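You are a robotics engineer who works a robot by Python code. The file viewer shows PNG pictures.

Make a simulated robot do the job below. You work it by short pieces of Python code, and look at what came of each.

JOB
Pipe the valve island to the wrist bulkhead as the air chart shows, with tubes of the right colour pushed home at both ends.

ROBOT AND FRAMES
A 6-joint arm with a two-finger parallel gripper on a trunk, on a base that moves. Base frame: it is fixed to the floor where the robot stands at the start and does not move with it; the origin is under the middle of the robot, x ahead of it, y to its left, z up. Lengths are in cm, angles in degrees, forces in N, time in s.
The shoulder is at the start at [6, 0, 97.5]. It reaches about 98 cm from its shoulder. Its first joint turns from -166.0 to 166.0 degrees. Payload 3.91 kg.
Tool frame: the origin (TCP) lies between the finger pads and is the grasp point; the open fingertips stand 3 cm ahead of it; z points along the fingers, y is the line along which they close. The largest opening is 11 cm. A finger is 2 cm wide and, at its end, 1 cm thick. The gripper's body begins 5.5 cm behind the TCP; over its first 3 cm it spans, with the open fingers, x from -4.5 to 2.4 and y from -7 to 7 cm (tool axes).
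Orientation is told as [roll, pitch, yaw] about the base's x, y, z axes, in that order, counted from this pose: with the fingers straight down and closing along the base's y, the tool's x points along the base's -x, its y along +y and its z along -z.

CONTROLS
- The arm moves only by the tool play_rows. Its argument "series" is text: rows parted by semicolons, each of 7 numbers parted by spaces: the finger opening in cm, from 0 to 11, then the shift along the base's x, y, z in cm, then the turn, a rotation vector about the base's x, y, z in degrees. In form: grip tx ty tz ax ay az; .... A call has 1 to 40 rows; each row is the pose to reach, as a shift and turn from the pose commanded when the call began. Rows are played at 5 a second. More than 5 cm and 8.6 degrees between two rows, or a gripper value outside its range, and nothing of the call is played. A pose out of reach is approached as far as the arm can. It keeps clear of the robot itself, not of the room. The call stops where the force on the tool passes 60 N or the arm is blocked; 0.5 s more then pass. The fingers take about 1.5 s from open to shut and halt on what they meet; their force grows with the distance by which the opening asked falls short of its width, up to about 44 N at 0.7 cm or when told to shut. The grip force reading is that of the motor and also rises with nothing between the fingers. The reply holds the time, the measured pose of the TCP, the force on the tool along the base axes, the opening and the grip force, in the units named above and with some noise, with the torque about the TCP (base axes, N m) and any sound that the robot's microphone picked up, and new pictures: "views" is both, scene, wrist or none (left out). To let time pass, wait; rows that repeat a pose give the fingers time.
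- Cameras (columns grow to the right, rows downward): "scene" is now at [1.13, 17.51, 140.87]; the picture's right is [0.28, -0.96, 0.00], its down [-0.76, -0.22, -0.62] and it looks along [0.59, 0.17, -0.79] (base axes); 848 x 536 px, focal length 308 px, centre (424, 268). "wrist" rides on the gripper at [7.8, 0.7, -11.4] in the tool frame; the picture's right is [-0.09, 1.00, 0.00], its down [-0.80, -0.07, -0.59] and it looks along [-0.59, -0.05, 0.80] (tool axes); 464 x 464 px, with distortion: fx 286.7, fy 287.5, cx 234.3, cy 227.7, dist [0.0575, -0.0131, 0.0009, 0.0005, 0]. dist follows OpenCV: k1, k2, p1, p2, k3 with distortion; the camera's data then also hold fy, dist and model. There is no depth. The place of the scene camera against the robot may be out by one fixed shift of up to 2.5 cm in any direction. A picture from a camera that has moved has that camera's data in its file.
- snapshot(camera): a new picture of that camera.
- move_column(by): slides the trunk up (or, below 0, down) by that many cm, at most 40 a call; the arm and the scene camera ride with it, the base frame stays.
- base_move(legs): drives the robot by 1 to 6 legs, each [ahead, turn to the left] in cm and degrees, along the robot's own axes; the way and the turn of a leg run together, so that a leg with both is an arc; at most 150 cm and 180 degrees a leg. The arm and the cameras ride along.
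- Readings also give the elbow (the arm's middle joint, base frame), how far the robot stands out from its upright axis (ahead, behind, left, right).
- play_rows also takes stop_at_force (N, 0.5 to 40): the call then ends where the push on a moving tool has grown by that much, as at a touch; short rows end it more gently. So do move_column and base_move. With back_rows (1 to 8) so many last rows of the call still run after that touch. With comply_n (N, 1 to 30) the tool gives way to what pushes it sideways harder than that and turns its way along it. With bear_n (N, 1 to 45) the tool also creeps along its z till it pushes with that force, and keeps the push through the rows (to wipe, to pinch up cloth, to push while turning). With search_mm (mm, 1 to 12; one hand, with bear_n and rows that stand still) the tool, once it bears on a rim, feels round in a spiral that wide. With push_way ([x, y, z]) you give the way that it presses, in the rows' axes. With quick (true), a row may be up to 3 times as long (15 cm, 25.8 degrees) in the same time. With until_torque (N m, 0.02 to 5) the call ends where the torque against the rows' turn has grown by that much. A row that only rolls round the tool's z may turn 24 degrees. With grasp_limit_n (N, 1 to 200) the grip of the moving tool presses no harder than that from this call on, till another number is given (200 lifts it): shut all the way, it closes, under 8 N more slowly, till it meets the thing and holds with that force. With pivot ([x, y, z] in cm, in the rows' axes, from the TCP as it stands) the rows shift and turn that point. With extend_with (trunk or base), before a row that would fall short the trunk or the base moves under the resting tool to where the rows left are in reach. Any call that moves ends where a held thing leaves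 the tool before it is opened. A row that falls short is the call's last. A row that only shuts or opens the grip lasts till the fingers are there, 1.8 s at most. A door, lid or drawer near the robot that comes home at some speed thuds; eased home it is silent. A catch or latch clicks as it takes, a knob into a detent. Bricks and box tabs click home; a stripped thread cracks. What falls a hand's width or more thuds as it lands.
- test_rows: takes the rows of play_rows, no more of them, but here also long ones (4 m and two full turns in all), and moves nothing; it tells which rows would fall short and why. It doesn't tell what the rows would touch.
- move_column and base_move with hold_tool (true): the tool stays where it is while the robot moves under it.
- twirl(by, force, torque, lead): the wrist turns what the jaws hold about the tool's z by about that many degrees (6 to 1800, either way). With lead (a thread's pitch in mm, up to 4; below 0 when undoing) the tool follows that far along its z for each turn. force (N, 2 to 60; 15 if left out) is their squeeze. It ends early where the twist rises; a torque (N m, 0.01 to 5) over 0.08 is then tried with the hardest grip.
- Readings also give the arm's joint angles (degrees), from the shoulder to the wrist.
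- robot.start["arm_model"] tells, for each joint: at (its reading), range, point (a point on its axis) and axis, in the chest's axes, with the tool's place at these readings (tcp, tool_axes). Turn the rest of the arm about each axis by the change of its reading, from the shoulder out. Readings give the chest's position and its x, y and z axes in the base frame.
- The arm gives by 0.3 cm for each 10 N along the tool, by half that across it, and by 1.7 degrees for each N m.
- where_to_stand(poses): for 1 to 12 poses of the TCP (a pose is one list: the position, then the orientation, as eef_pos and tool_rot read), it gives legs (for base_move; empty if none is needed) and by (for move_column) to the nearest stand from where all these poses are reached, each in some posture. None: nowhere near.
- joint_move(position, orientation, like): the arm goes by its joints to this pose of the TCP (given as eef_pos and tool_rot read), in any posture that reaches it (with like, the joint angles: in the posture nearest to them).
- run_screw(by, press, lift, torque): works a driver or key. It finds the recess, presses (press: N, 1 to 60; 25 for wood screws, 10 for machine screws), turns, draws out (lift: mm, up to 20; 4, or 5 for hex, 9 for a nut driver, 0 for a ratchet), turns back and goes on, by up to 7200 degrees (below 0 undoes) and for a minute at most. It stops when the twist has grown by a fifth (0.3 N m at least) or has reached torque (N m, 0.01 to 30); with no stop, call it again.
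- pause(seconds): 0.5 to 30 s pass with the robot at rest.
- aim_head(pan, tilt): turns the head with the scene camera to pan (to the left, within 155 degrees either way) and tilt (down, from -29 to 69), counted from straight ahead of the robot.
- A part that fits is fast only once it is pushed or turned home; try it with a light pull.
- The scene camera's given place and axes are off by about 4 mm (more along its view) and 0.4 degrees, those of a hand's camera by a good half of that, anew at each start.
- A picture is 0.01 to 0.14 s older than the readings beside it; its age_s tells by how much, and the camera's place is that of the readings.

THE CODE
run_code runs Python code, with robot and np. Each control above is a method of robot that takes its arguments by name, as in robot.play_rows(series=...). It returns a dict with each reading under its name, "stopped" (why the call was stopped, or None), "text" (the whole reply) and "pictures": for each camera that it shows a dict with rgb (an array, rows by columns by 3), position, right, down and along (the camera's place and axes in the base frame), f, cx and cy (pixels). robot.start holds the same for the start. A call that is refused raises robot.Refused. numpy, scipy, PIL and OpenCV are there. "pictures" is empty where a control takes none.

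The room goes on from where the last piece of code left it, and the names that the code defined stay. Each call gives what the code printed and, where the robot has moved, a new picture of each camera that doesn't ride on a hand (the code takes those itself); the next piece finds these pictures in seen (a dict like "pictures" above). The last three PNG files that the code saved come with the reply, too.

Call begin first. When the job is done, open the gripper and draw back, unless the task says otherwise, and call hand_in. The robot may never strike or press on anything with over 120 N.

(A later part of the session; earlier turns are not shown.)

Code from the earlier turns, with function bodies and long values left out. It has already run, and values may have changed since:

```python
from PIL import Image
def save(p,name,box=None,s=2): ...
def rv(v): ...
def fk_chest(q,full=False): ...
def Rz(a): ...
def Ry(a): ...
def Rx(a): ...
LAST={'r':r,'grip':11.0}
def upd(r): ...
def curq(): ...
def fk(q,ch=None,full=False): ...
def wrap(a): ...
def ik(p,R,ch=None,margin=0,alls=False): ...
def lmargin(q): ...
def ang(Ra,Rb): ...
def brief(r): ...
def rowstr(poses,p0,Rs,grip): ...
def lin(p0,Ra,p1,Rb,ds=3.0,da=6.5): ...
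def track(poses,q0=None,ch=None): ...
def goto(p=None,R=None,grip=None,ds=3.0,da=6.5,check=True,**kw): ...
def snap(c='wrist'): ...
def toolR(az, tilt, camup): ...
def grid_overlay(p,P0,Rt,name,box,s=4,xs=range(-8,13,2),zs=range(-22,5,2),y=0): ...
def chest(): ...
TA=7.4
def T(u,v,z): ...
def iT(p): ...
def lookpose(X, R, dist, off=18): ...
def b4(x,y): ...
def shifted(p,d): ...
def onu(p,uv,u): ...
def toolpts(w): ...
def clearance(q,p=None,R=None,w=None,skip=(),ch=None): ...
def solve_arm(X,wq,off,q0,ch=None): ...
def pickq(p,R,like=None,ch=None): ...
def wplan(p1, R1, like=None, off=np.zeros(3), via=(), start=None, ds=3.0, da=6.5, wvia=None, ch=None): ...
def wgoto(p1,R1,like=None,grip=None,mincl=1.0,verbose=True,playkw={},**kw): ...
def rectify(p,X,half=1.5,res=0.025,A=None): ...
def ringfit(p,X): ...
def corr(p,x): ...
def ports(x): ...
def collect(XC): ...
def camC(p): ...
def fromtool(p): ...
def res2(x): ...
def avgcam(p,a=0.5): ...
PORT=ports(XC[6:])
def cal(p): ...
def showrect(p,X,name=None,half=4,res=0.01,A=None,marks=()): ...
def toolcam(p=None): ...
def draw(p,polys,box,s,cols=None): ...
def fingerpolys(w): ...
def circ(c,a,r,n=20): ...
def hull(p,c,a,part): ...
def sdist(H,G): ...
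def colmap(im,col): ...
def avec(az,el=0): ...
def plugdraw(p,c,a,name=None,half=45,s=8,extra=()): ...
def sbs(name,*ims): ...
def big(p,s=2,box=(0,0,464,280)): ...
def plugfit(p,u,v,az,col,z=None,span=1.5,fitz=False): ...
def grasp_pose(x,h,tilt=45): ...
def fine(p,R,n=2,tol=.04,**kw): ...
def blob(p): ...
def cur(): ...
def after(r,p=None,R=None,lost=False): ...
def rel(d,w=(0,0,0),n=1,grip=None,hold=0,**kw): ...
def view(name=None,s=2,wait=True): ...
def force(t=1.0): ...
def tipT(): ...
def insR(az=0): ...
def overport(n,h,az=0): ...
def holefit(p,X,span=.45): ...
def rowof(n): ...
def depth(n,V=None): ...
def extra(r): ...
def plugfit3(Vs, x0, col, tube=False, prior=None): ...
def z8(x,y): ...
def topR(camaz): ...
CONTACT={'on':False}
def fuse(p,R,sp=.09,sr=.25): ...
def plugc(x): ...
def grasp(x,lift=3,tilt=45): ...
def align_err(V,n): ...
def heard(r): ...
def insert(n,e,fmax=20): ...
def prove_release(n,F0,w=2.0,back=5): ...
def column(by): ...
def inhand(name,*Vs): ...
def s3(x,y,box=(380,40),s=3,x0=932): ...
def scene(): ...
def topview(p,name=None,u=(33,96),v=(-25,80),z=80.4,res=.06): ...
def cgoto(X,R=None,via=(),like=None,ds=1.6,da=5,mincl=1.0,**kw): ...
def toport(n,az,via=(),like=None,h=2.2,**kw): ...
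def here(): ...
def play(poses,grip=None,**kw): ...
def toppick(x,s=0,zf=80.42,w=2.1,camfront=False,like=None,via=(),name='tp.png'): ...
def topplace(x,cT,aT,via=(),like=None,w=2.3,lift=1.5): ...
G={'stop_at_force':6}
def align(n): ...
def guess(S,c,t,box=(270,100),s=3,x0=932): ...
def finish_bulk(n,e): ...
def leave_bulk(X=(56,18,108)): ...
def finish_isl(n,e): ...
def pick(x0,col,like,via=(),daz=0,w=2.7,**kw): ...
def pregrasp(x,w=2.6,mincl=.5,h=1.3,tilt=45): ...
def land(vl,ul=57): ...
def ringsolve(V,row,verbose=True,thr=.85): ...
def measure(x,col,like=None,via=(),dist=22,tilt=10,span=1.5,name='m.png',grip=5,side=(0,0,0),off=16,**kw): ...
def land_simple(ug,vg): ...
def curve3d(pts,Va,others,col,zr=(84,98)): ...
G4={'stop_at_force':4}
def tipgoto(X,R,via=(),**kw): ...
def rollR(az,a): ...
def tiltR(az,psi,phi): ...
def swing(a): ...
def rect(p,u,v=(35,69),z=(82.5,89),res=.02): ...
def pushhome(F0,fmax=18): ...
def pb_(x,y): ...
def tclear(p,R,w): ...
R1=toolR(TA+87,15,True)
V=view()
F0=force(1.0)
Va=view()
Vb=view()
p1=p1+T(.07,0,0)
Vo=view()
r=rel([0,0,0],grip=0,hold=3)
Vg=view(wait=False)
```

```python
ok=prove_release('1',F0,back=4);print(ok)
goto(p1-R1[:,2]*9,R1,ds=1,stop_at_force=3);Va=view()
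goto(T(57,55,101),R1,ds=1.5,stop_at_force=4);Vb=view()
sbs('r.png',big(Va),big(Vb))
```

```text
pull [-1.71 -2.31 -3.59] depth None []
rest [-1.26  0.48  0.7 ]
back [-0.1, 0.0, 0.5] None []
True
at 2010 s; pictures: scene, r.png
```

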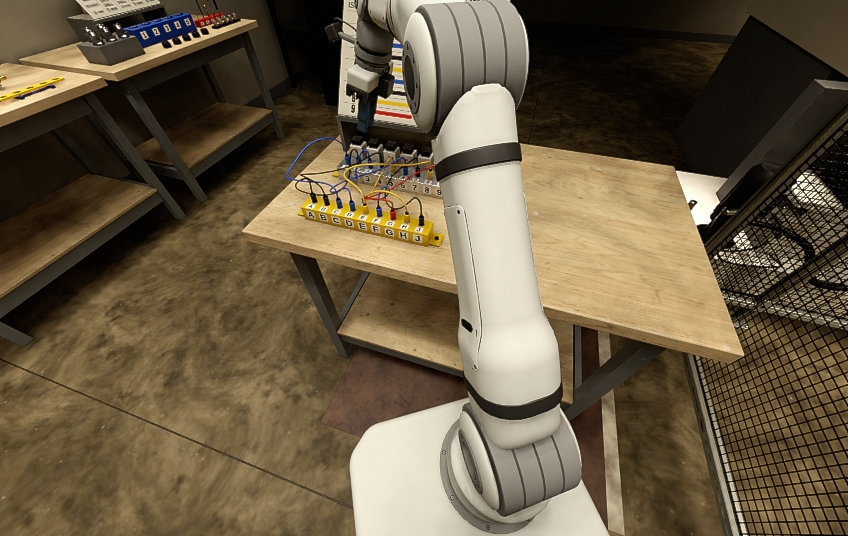

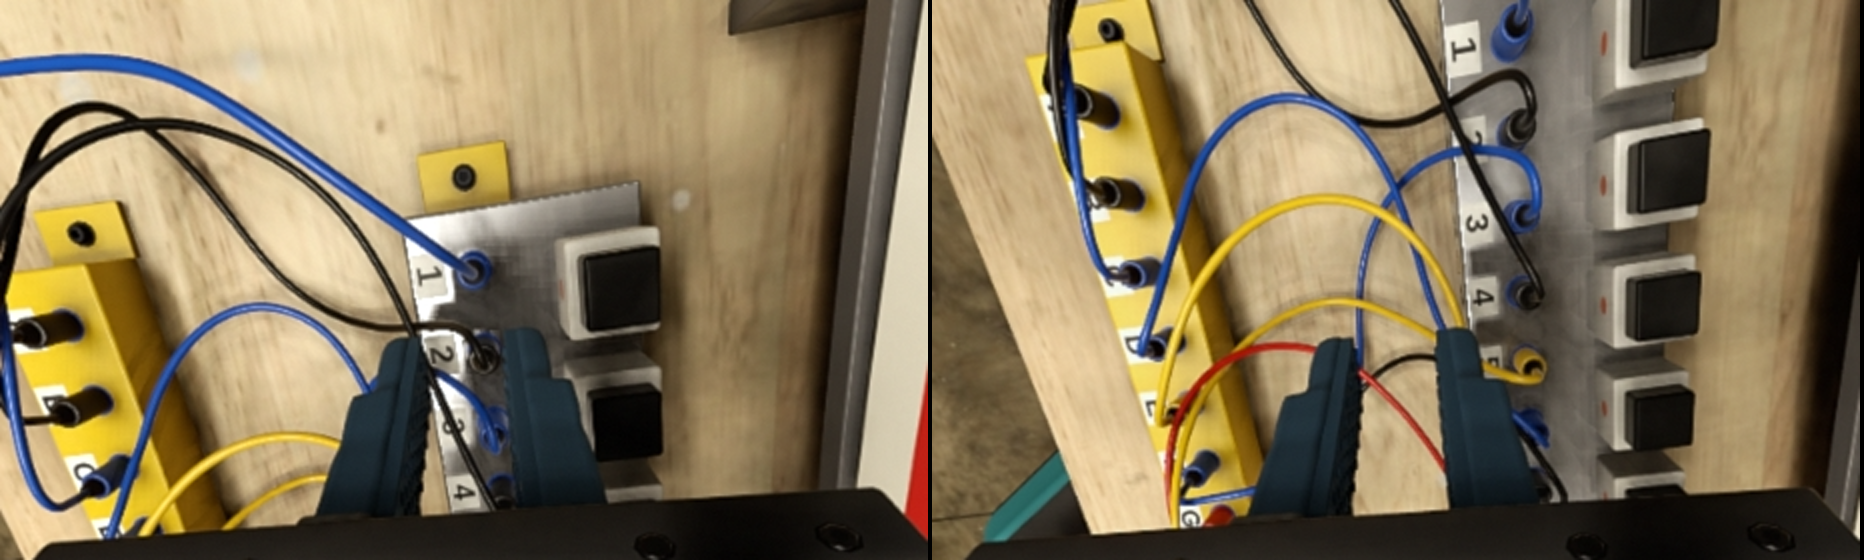

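```python
wgoto(T(48,46,111),R1,via=[T(55,52,106)],ds=2.5,playkw=G,grip=6)
R=insR(0);wgoto(T(36,55,110),R,like=[0,0,0,0,134,-66,84],via=[T(42,46,112)],wvia=[[90,10,90]],playkw=G)
R=toolR(TA,80,True);tipgoto((42,54,106),R,like=[0,0,0,0,110,-80,120],ds=2,playkw=G);Vch=view();save(Vch,'chart.png',box=(0,0,464,260),s=3)
tipgoto((35,58,90),R,via=[(35,57,102)],like=[0,0,0,0,88,-77,147],ds=2,playkw=G4);Va=view()
tipgoto((35,62,93),R,ds=2,playkw=G4);Vb=view()
tipgoto((35,53,87),R,ds=2,playkw=G4);Vc=view()
Image.fromarray(np.vstack([rect(V_,44.56) for V_ in (Va,Vc)])).save('bulk.png')
Image.fromarray(np.vstack([rect(V_,62.56) for V_ in (Va,Vb,Vc)])).save('isl.png')
```

```text
plan 7 rows, end q [  1.  14.   0.  77.  12.  81. 124.] clear (13.13, 'valves', 'tip') margin 34.1
plan 22 rows, end q [-36.   5.   0.  98. 134. -66.  84.] clear (21.23, 'table', 'arm') margin 21.7
plan 6 rows, end q [-39.   9.   0. 117.  88. -69. 124.] clear (20.83, 'bulk', 'body') margin 30.4
plan 11 rows, end q [-49.  27.   0. 121.  88. -77. 147.] clear (7.8, 'bulk', 'tip') margin 24.8
plan 3 rows, end q [-50.  27.   0. 113.  91. -77. 140.] clear (8.61, 'bulk', 'tip') margin 27.8
plan 6 rows, end q [-48.  26.   0. 130.  85. -77. 156.] clear (6.02, 'table', 'tip') margin 15.8
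at 2044 s; pictures: scene, chart.png, bulk.png, isl.png
```

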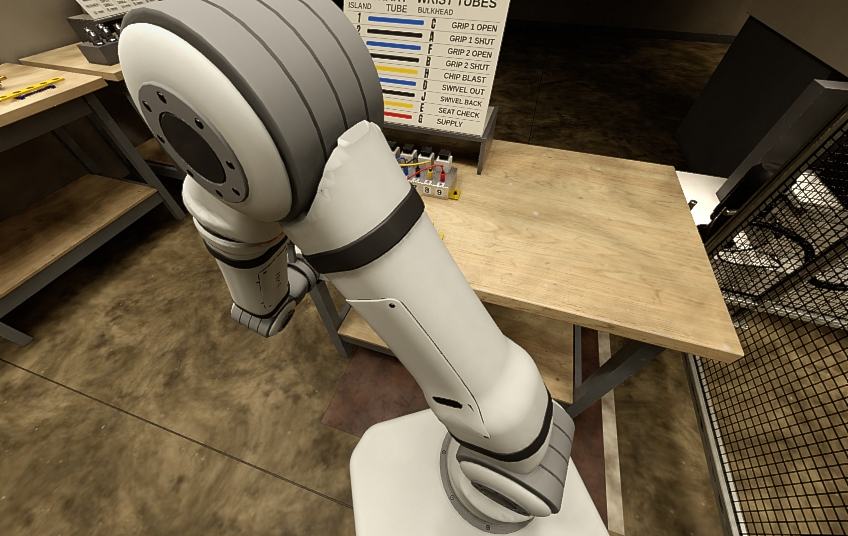

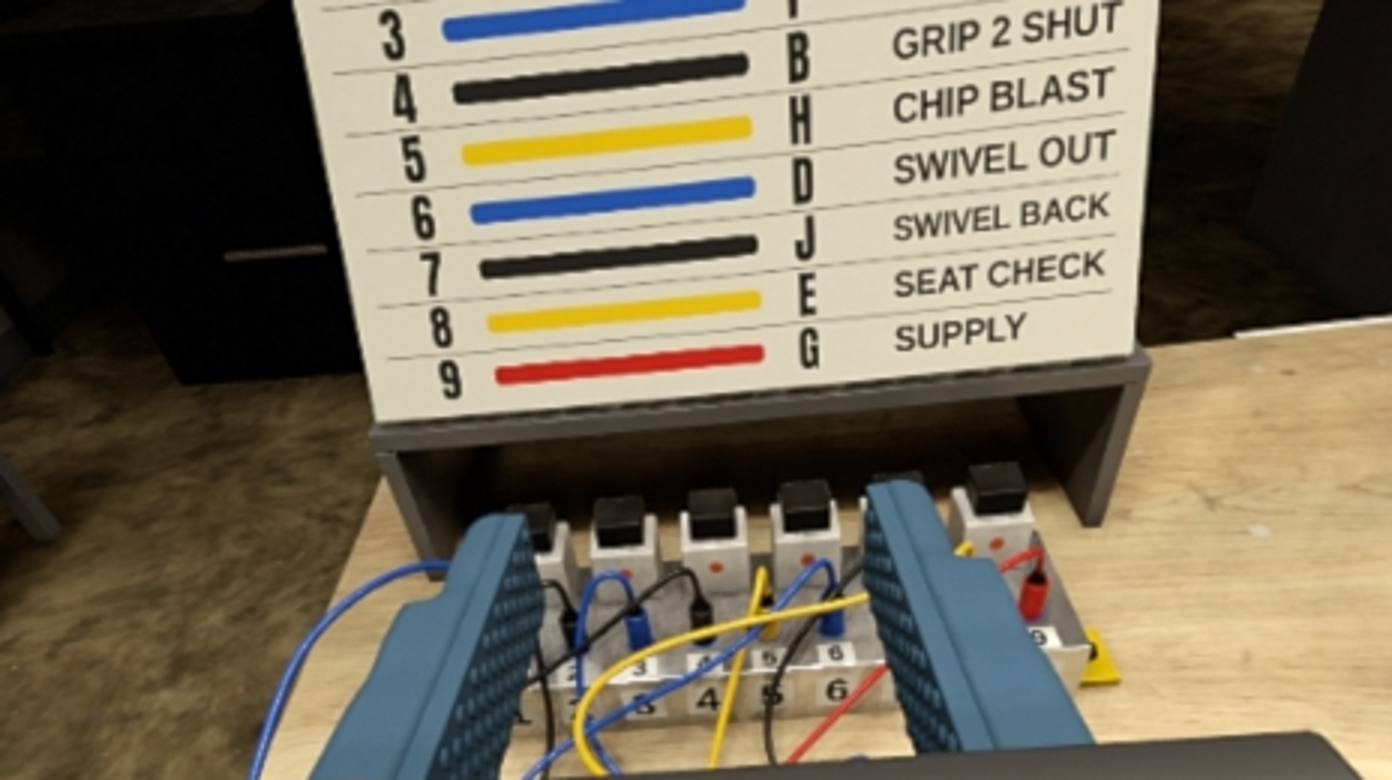

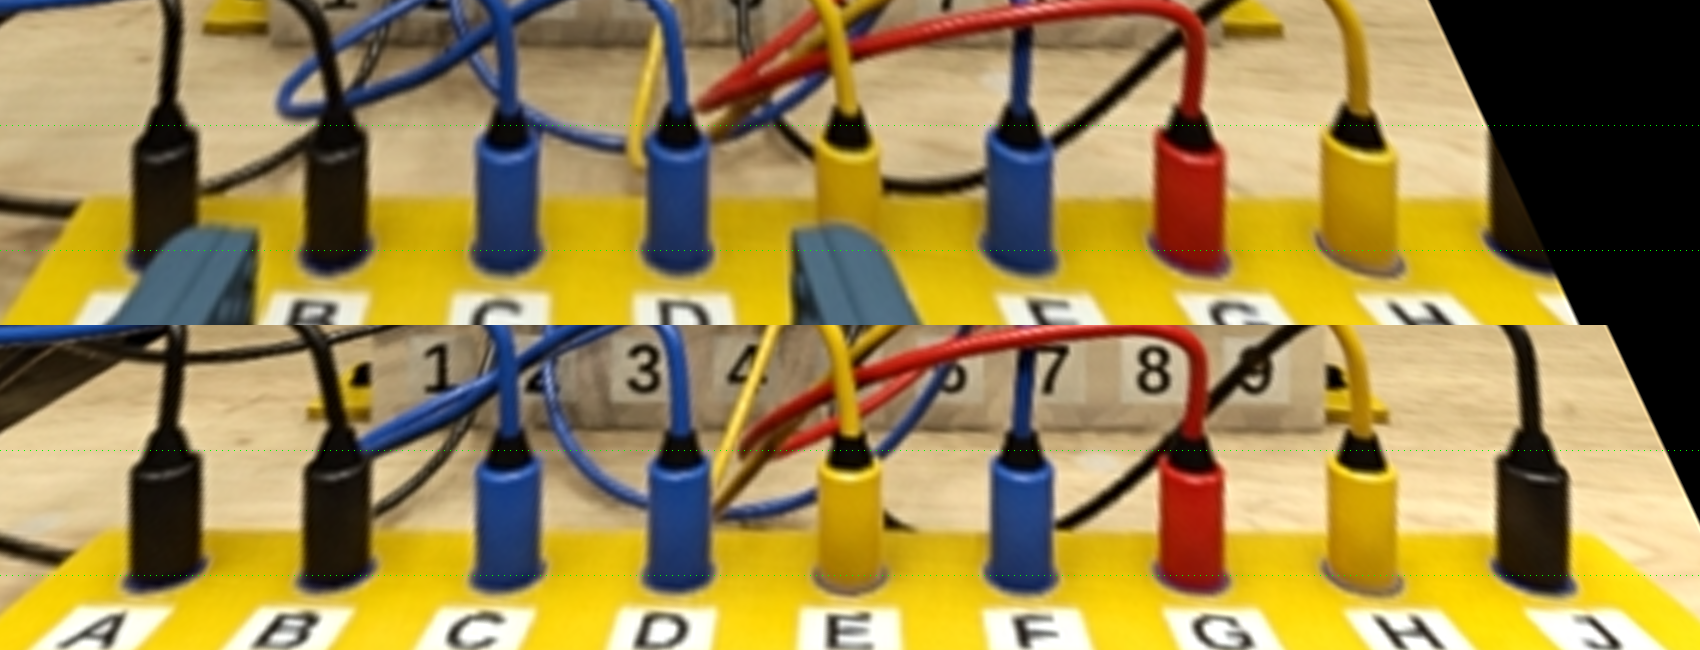

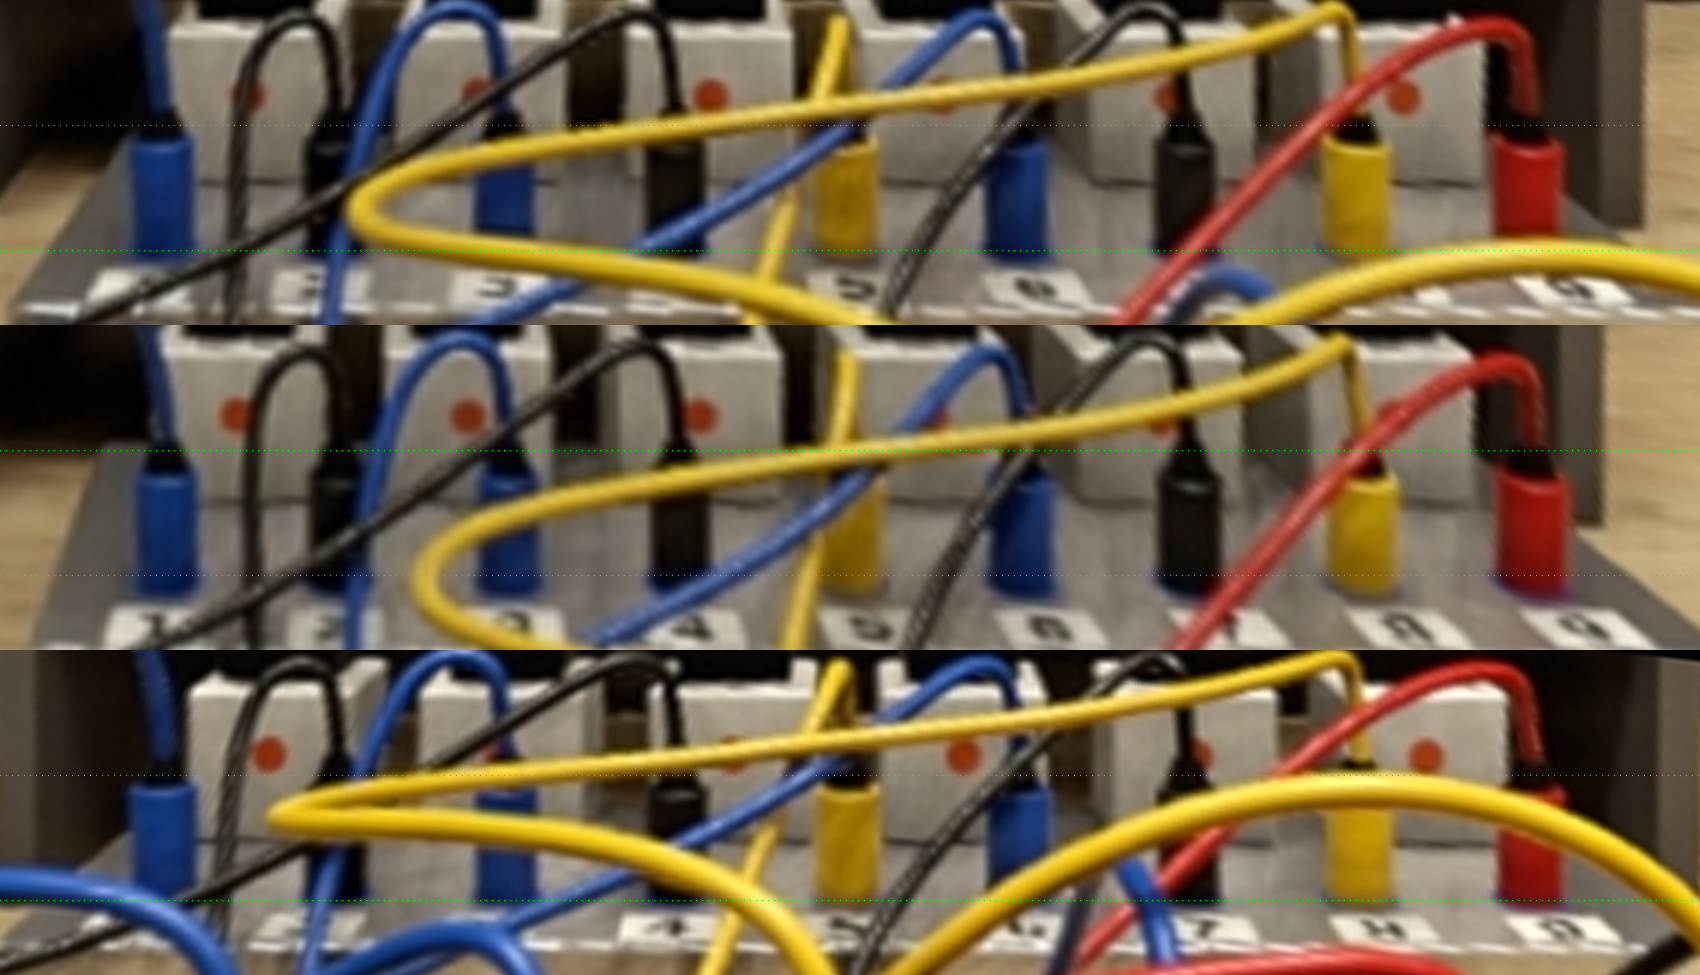

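```python
tipgoto((34,55,97),R,ds=2,playkw=G4)
cgoto((35,54,105),insR(0),like=[0,0,0,0,131,-63,93],ds=2,playkw=G4)
leave_bulk((48,0,112))
r=rel([0,0,0],grip=9,hold=3);r=robot.pause(seconds=3);upd(r);print(r['text'][:600])
S=scene();save(S,'s.png',box=(270,0,560,260),s=4.5)
```

```text
plan 6 rows, end q [-50.  16.   0. 124.  91. -77. 139.] clear (7.31, 'bulk', 'tip') margin 17.9
plan 8 rows, end q [-39.   3.   0. 105. 132. -65.  90.] clear (14.6, 'bulk', 'tip') margin 26.0
plan 39 rows, end q [ 52.   4.   0.  87.   2.  85. -19.] clear (20.95, 'bulk', 'tip') margin 11.7
estimate jumped [-5.66 20.69 -1.54]
estimate turned [ 74.3   15.51 -70.31]
Traceback (most recent call last):
  File "code70", line 3, in leave_bulk
    R=toolR(TA,5,False);wgoto(T(*X),R,like=[0,0,0,0,0,70,0],via=[T(42,42,109)],wvia=[[90,10,80]],grip=5)
                        ~~~~~^^^^^^^^^^^^^^^^^^^^^^^^^^^^^^^^^^^^^^^^^^^^^^^^^^^^^^^^^^^^^^^^^^^^^^^^^^^
  File "code13", line 64, in wgoto
    r=play(poses,grip,**playkw)
  File "code53", line 4, in play
    r=_play(poses,grip,**{k:v for k,v in kw.items() if k!='allow'})
  File "code26", line 31, in play
    r=robot.play_rows(series=rowstr(poses[i:j],p0,Rs,grip),**kw);after(r,*poses[j-1])
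Refused: row 1 steps farther than a row can; nothing moved
at 2056 s; pictures: scene
```

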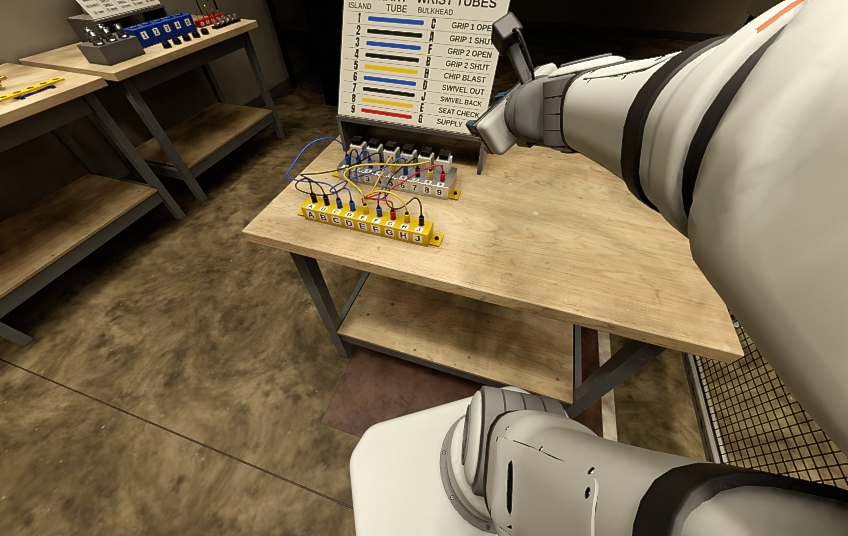

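```python
print(LAST['r']['text']); print(LAST['r']['stopped']); print(iT(np.array(LAST['r']['eef_pos'])),curq())
S=scene();save(S,'s.png',box=(270,0,560,260),s=4.5)
```

```text
time_s: 2056.2
eef_pos: [40.49, 32.08, 110.08]
tool_rot: [51.2, 49.3, -82.4]
wrist_force: [0.0, -0.1, -0.2]
ft_torque: [0.01, -0.04, -0.03]
grip_width: 5.05
grip_force: 0.0
joint angles: [25.9, -24.3, 0.0, 134.3, 75.5, 23.4, 61.2]
elbow: [-8.87, 11.56, 127.54]
out of reach, approached as far as the arm can: row 15 (row 15: the arm would meet the robot's body; short by 1.1 cm and 5.0 degrees)
joints allow a turn about the tool's z of: [110.0, -230.0]
trunk travel left (down, up): [-32.0, 29.0]
robot x, y, heading: [-0.95, 10.85, 40.1]
stands out: [49.3, 26.0, 26.3, 26.3]
chest position: [-1.13, 10.79, 89.38]
chest axes: [[0.7653, 0.6437, 0.0], [-0.6437, 0.7653, 0.0], [0.0, 0.0, 1.0]]
head pan, tilt: [-15.1, 50.0]
stops so far: 1, the hardest at 64 N
None
[ 44.28  26.6  110.08] [ 25.9 -24.3   0.  134.3  75.5  23.4  61.2]
at 2056 s; pictures: s.png
```

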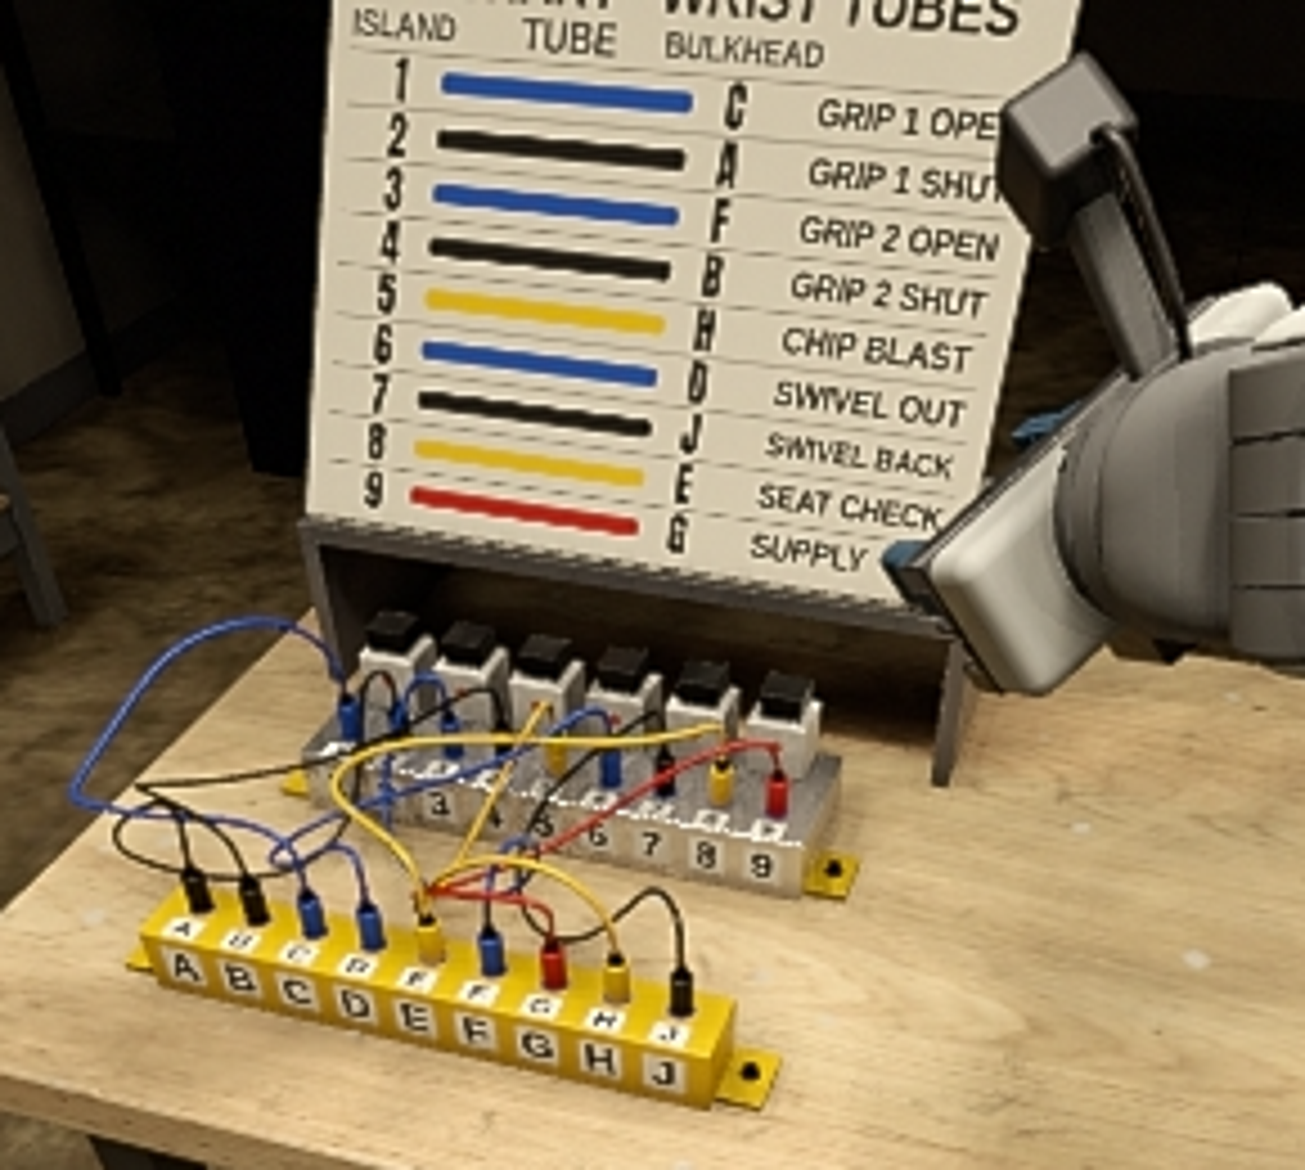

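```python
r=rel(T(9,-3,0),n=5,hold=2,stop_at_force=6);print(brief(r),'out of reach' in r['text'])
r=wgoto(T(58,4,110),toolR(TA,5,False),like=[0,0,0,0,0,70,0],grip=9,playkw=G)
r=robot.pause(seconds=3);upd(r);print(r['text'])
S=scene();save(S,'s.png',box=(270,0,560,260),s=4.5)
```

```text
t=2060.6 p=[49.57, 30.34, 110.07] rot=[51.0, 49.5, -82.5] F=[0.5, 1.1, -0.7] mF=[-0.08, 0.31, 0.19] T=[-0.03, 0.03, 0.0] w=5.05 gf=0.0 q=[33.1, -10.7, 0.0, 123.8, 81.7, 29.3, 51.5] stop=None False
plan 22 rows, end q [ 44.  16.   0.  74.   1.  85. -11.] clear (21.07, 'chart1', 'tip') margin 24.9
time_s: 2072.3
eef_pos: [56.92, 11.51, 110.04]
tool_rot: [0.0, -5.1, 7.5]
wrist_force: [-0.5, -0.4, -0.4]
mean force: [-0.07, 0.07, -0.03]
ft_torque: [-0.01, -0.01, 0.01]
grip_width: 9.04
grip_force: 0.0
joint angles: [43.9, 16.1, 0.0, 74.2, 0.9, 84.7, -11.4]
elbow: [18.36, 13.44, 127.05]
trunk travel left (down, up): [-32.0, 29.0]
robot x, y, heading: [-0.95, 10.85, 40.1]
stands out: [49.4, 26.0, 26.3, 42.6]
chest position: [-1.12, 10.79, 89.38]
chest axes: [[0.7653, 0.6437, -0.0001], [-0.6437, 0.7653, 0.0], [0.0001, 0.0, 1.0]]
head pan, tilt: [-15.1, 50.0]
stops so far: 1, the hardest at 64 N
at 2072 s; pictures: scene, s.png
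```

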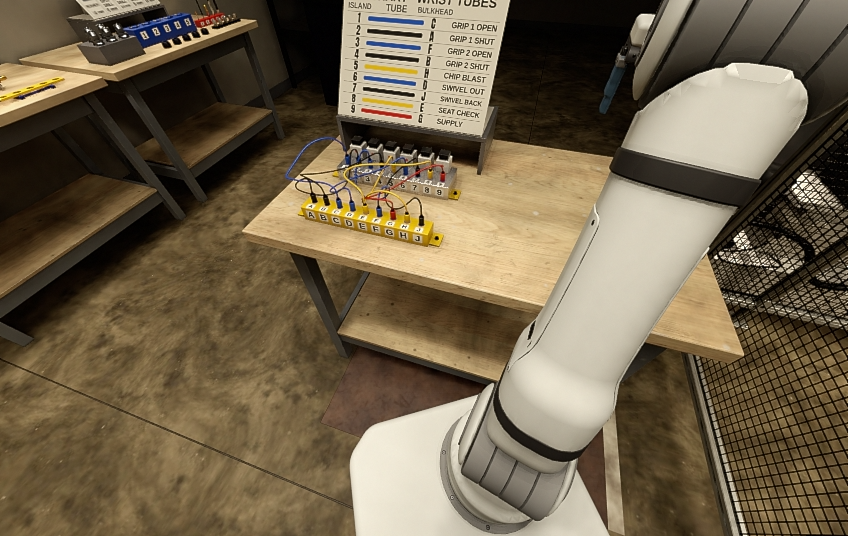

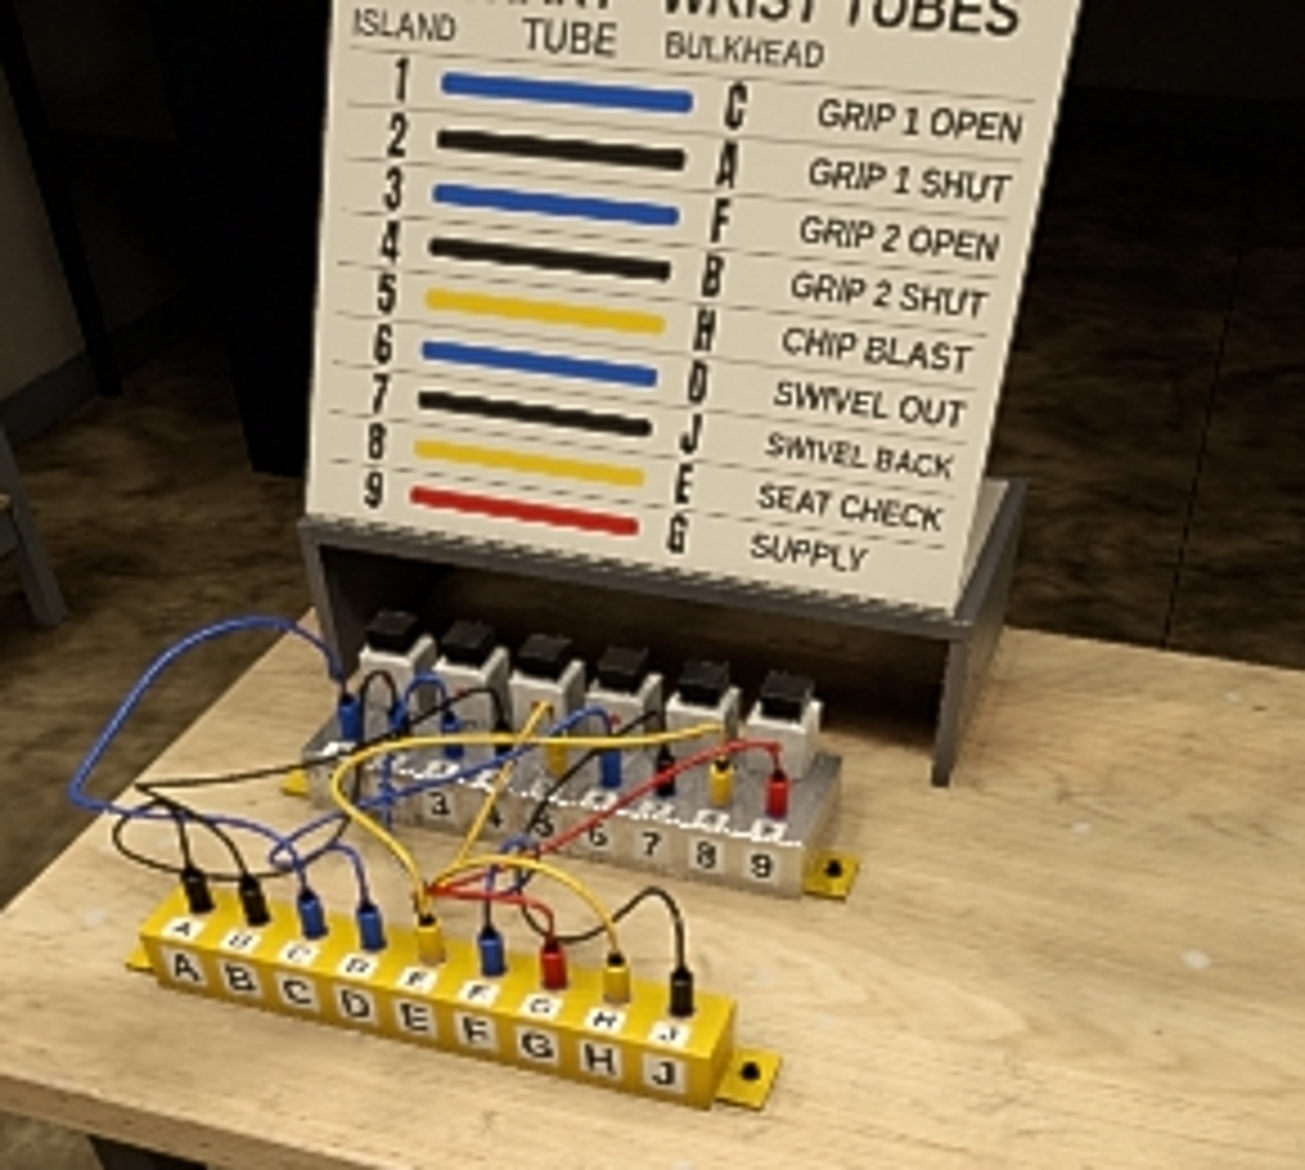

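Request:
hand_in()

```text
Handed in.
```

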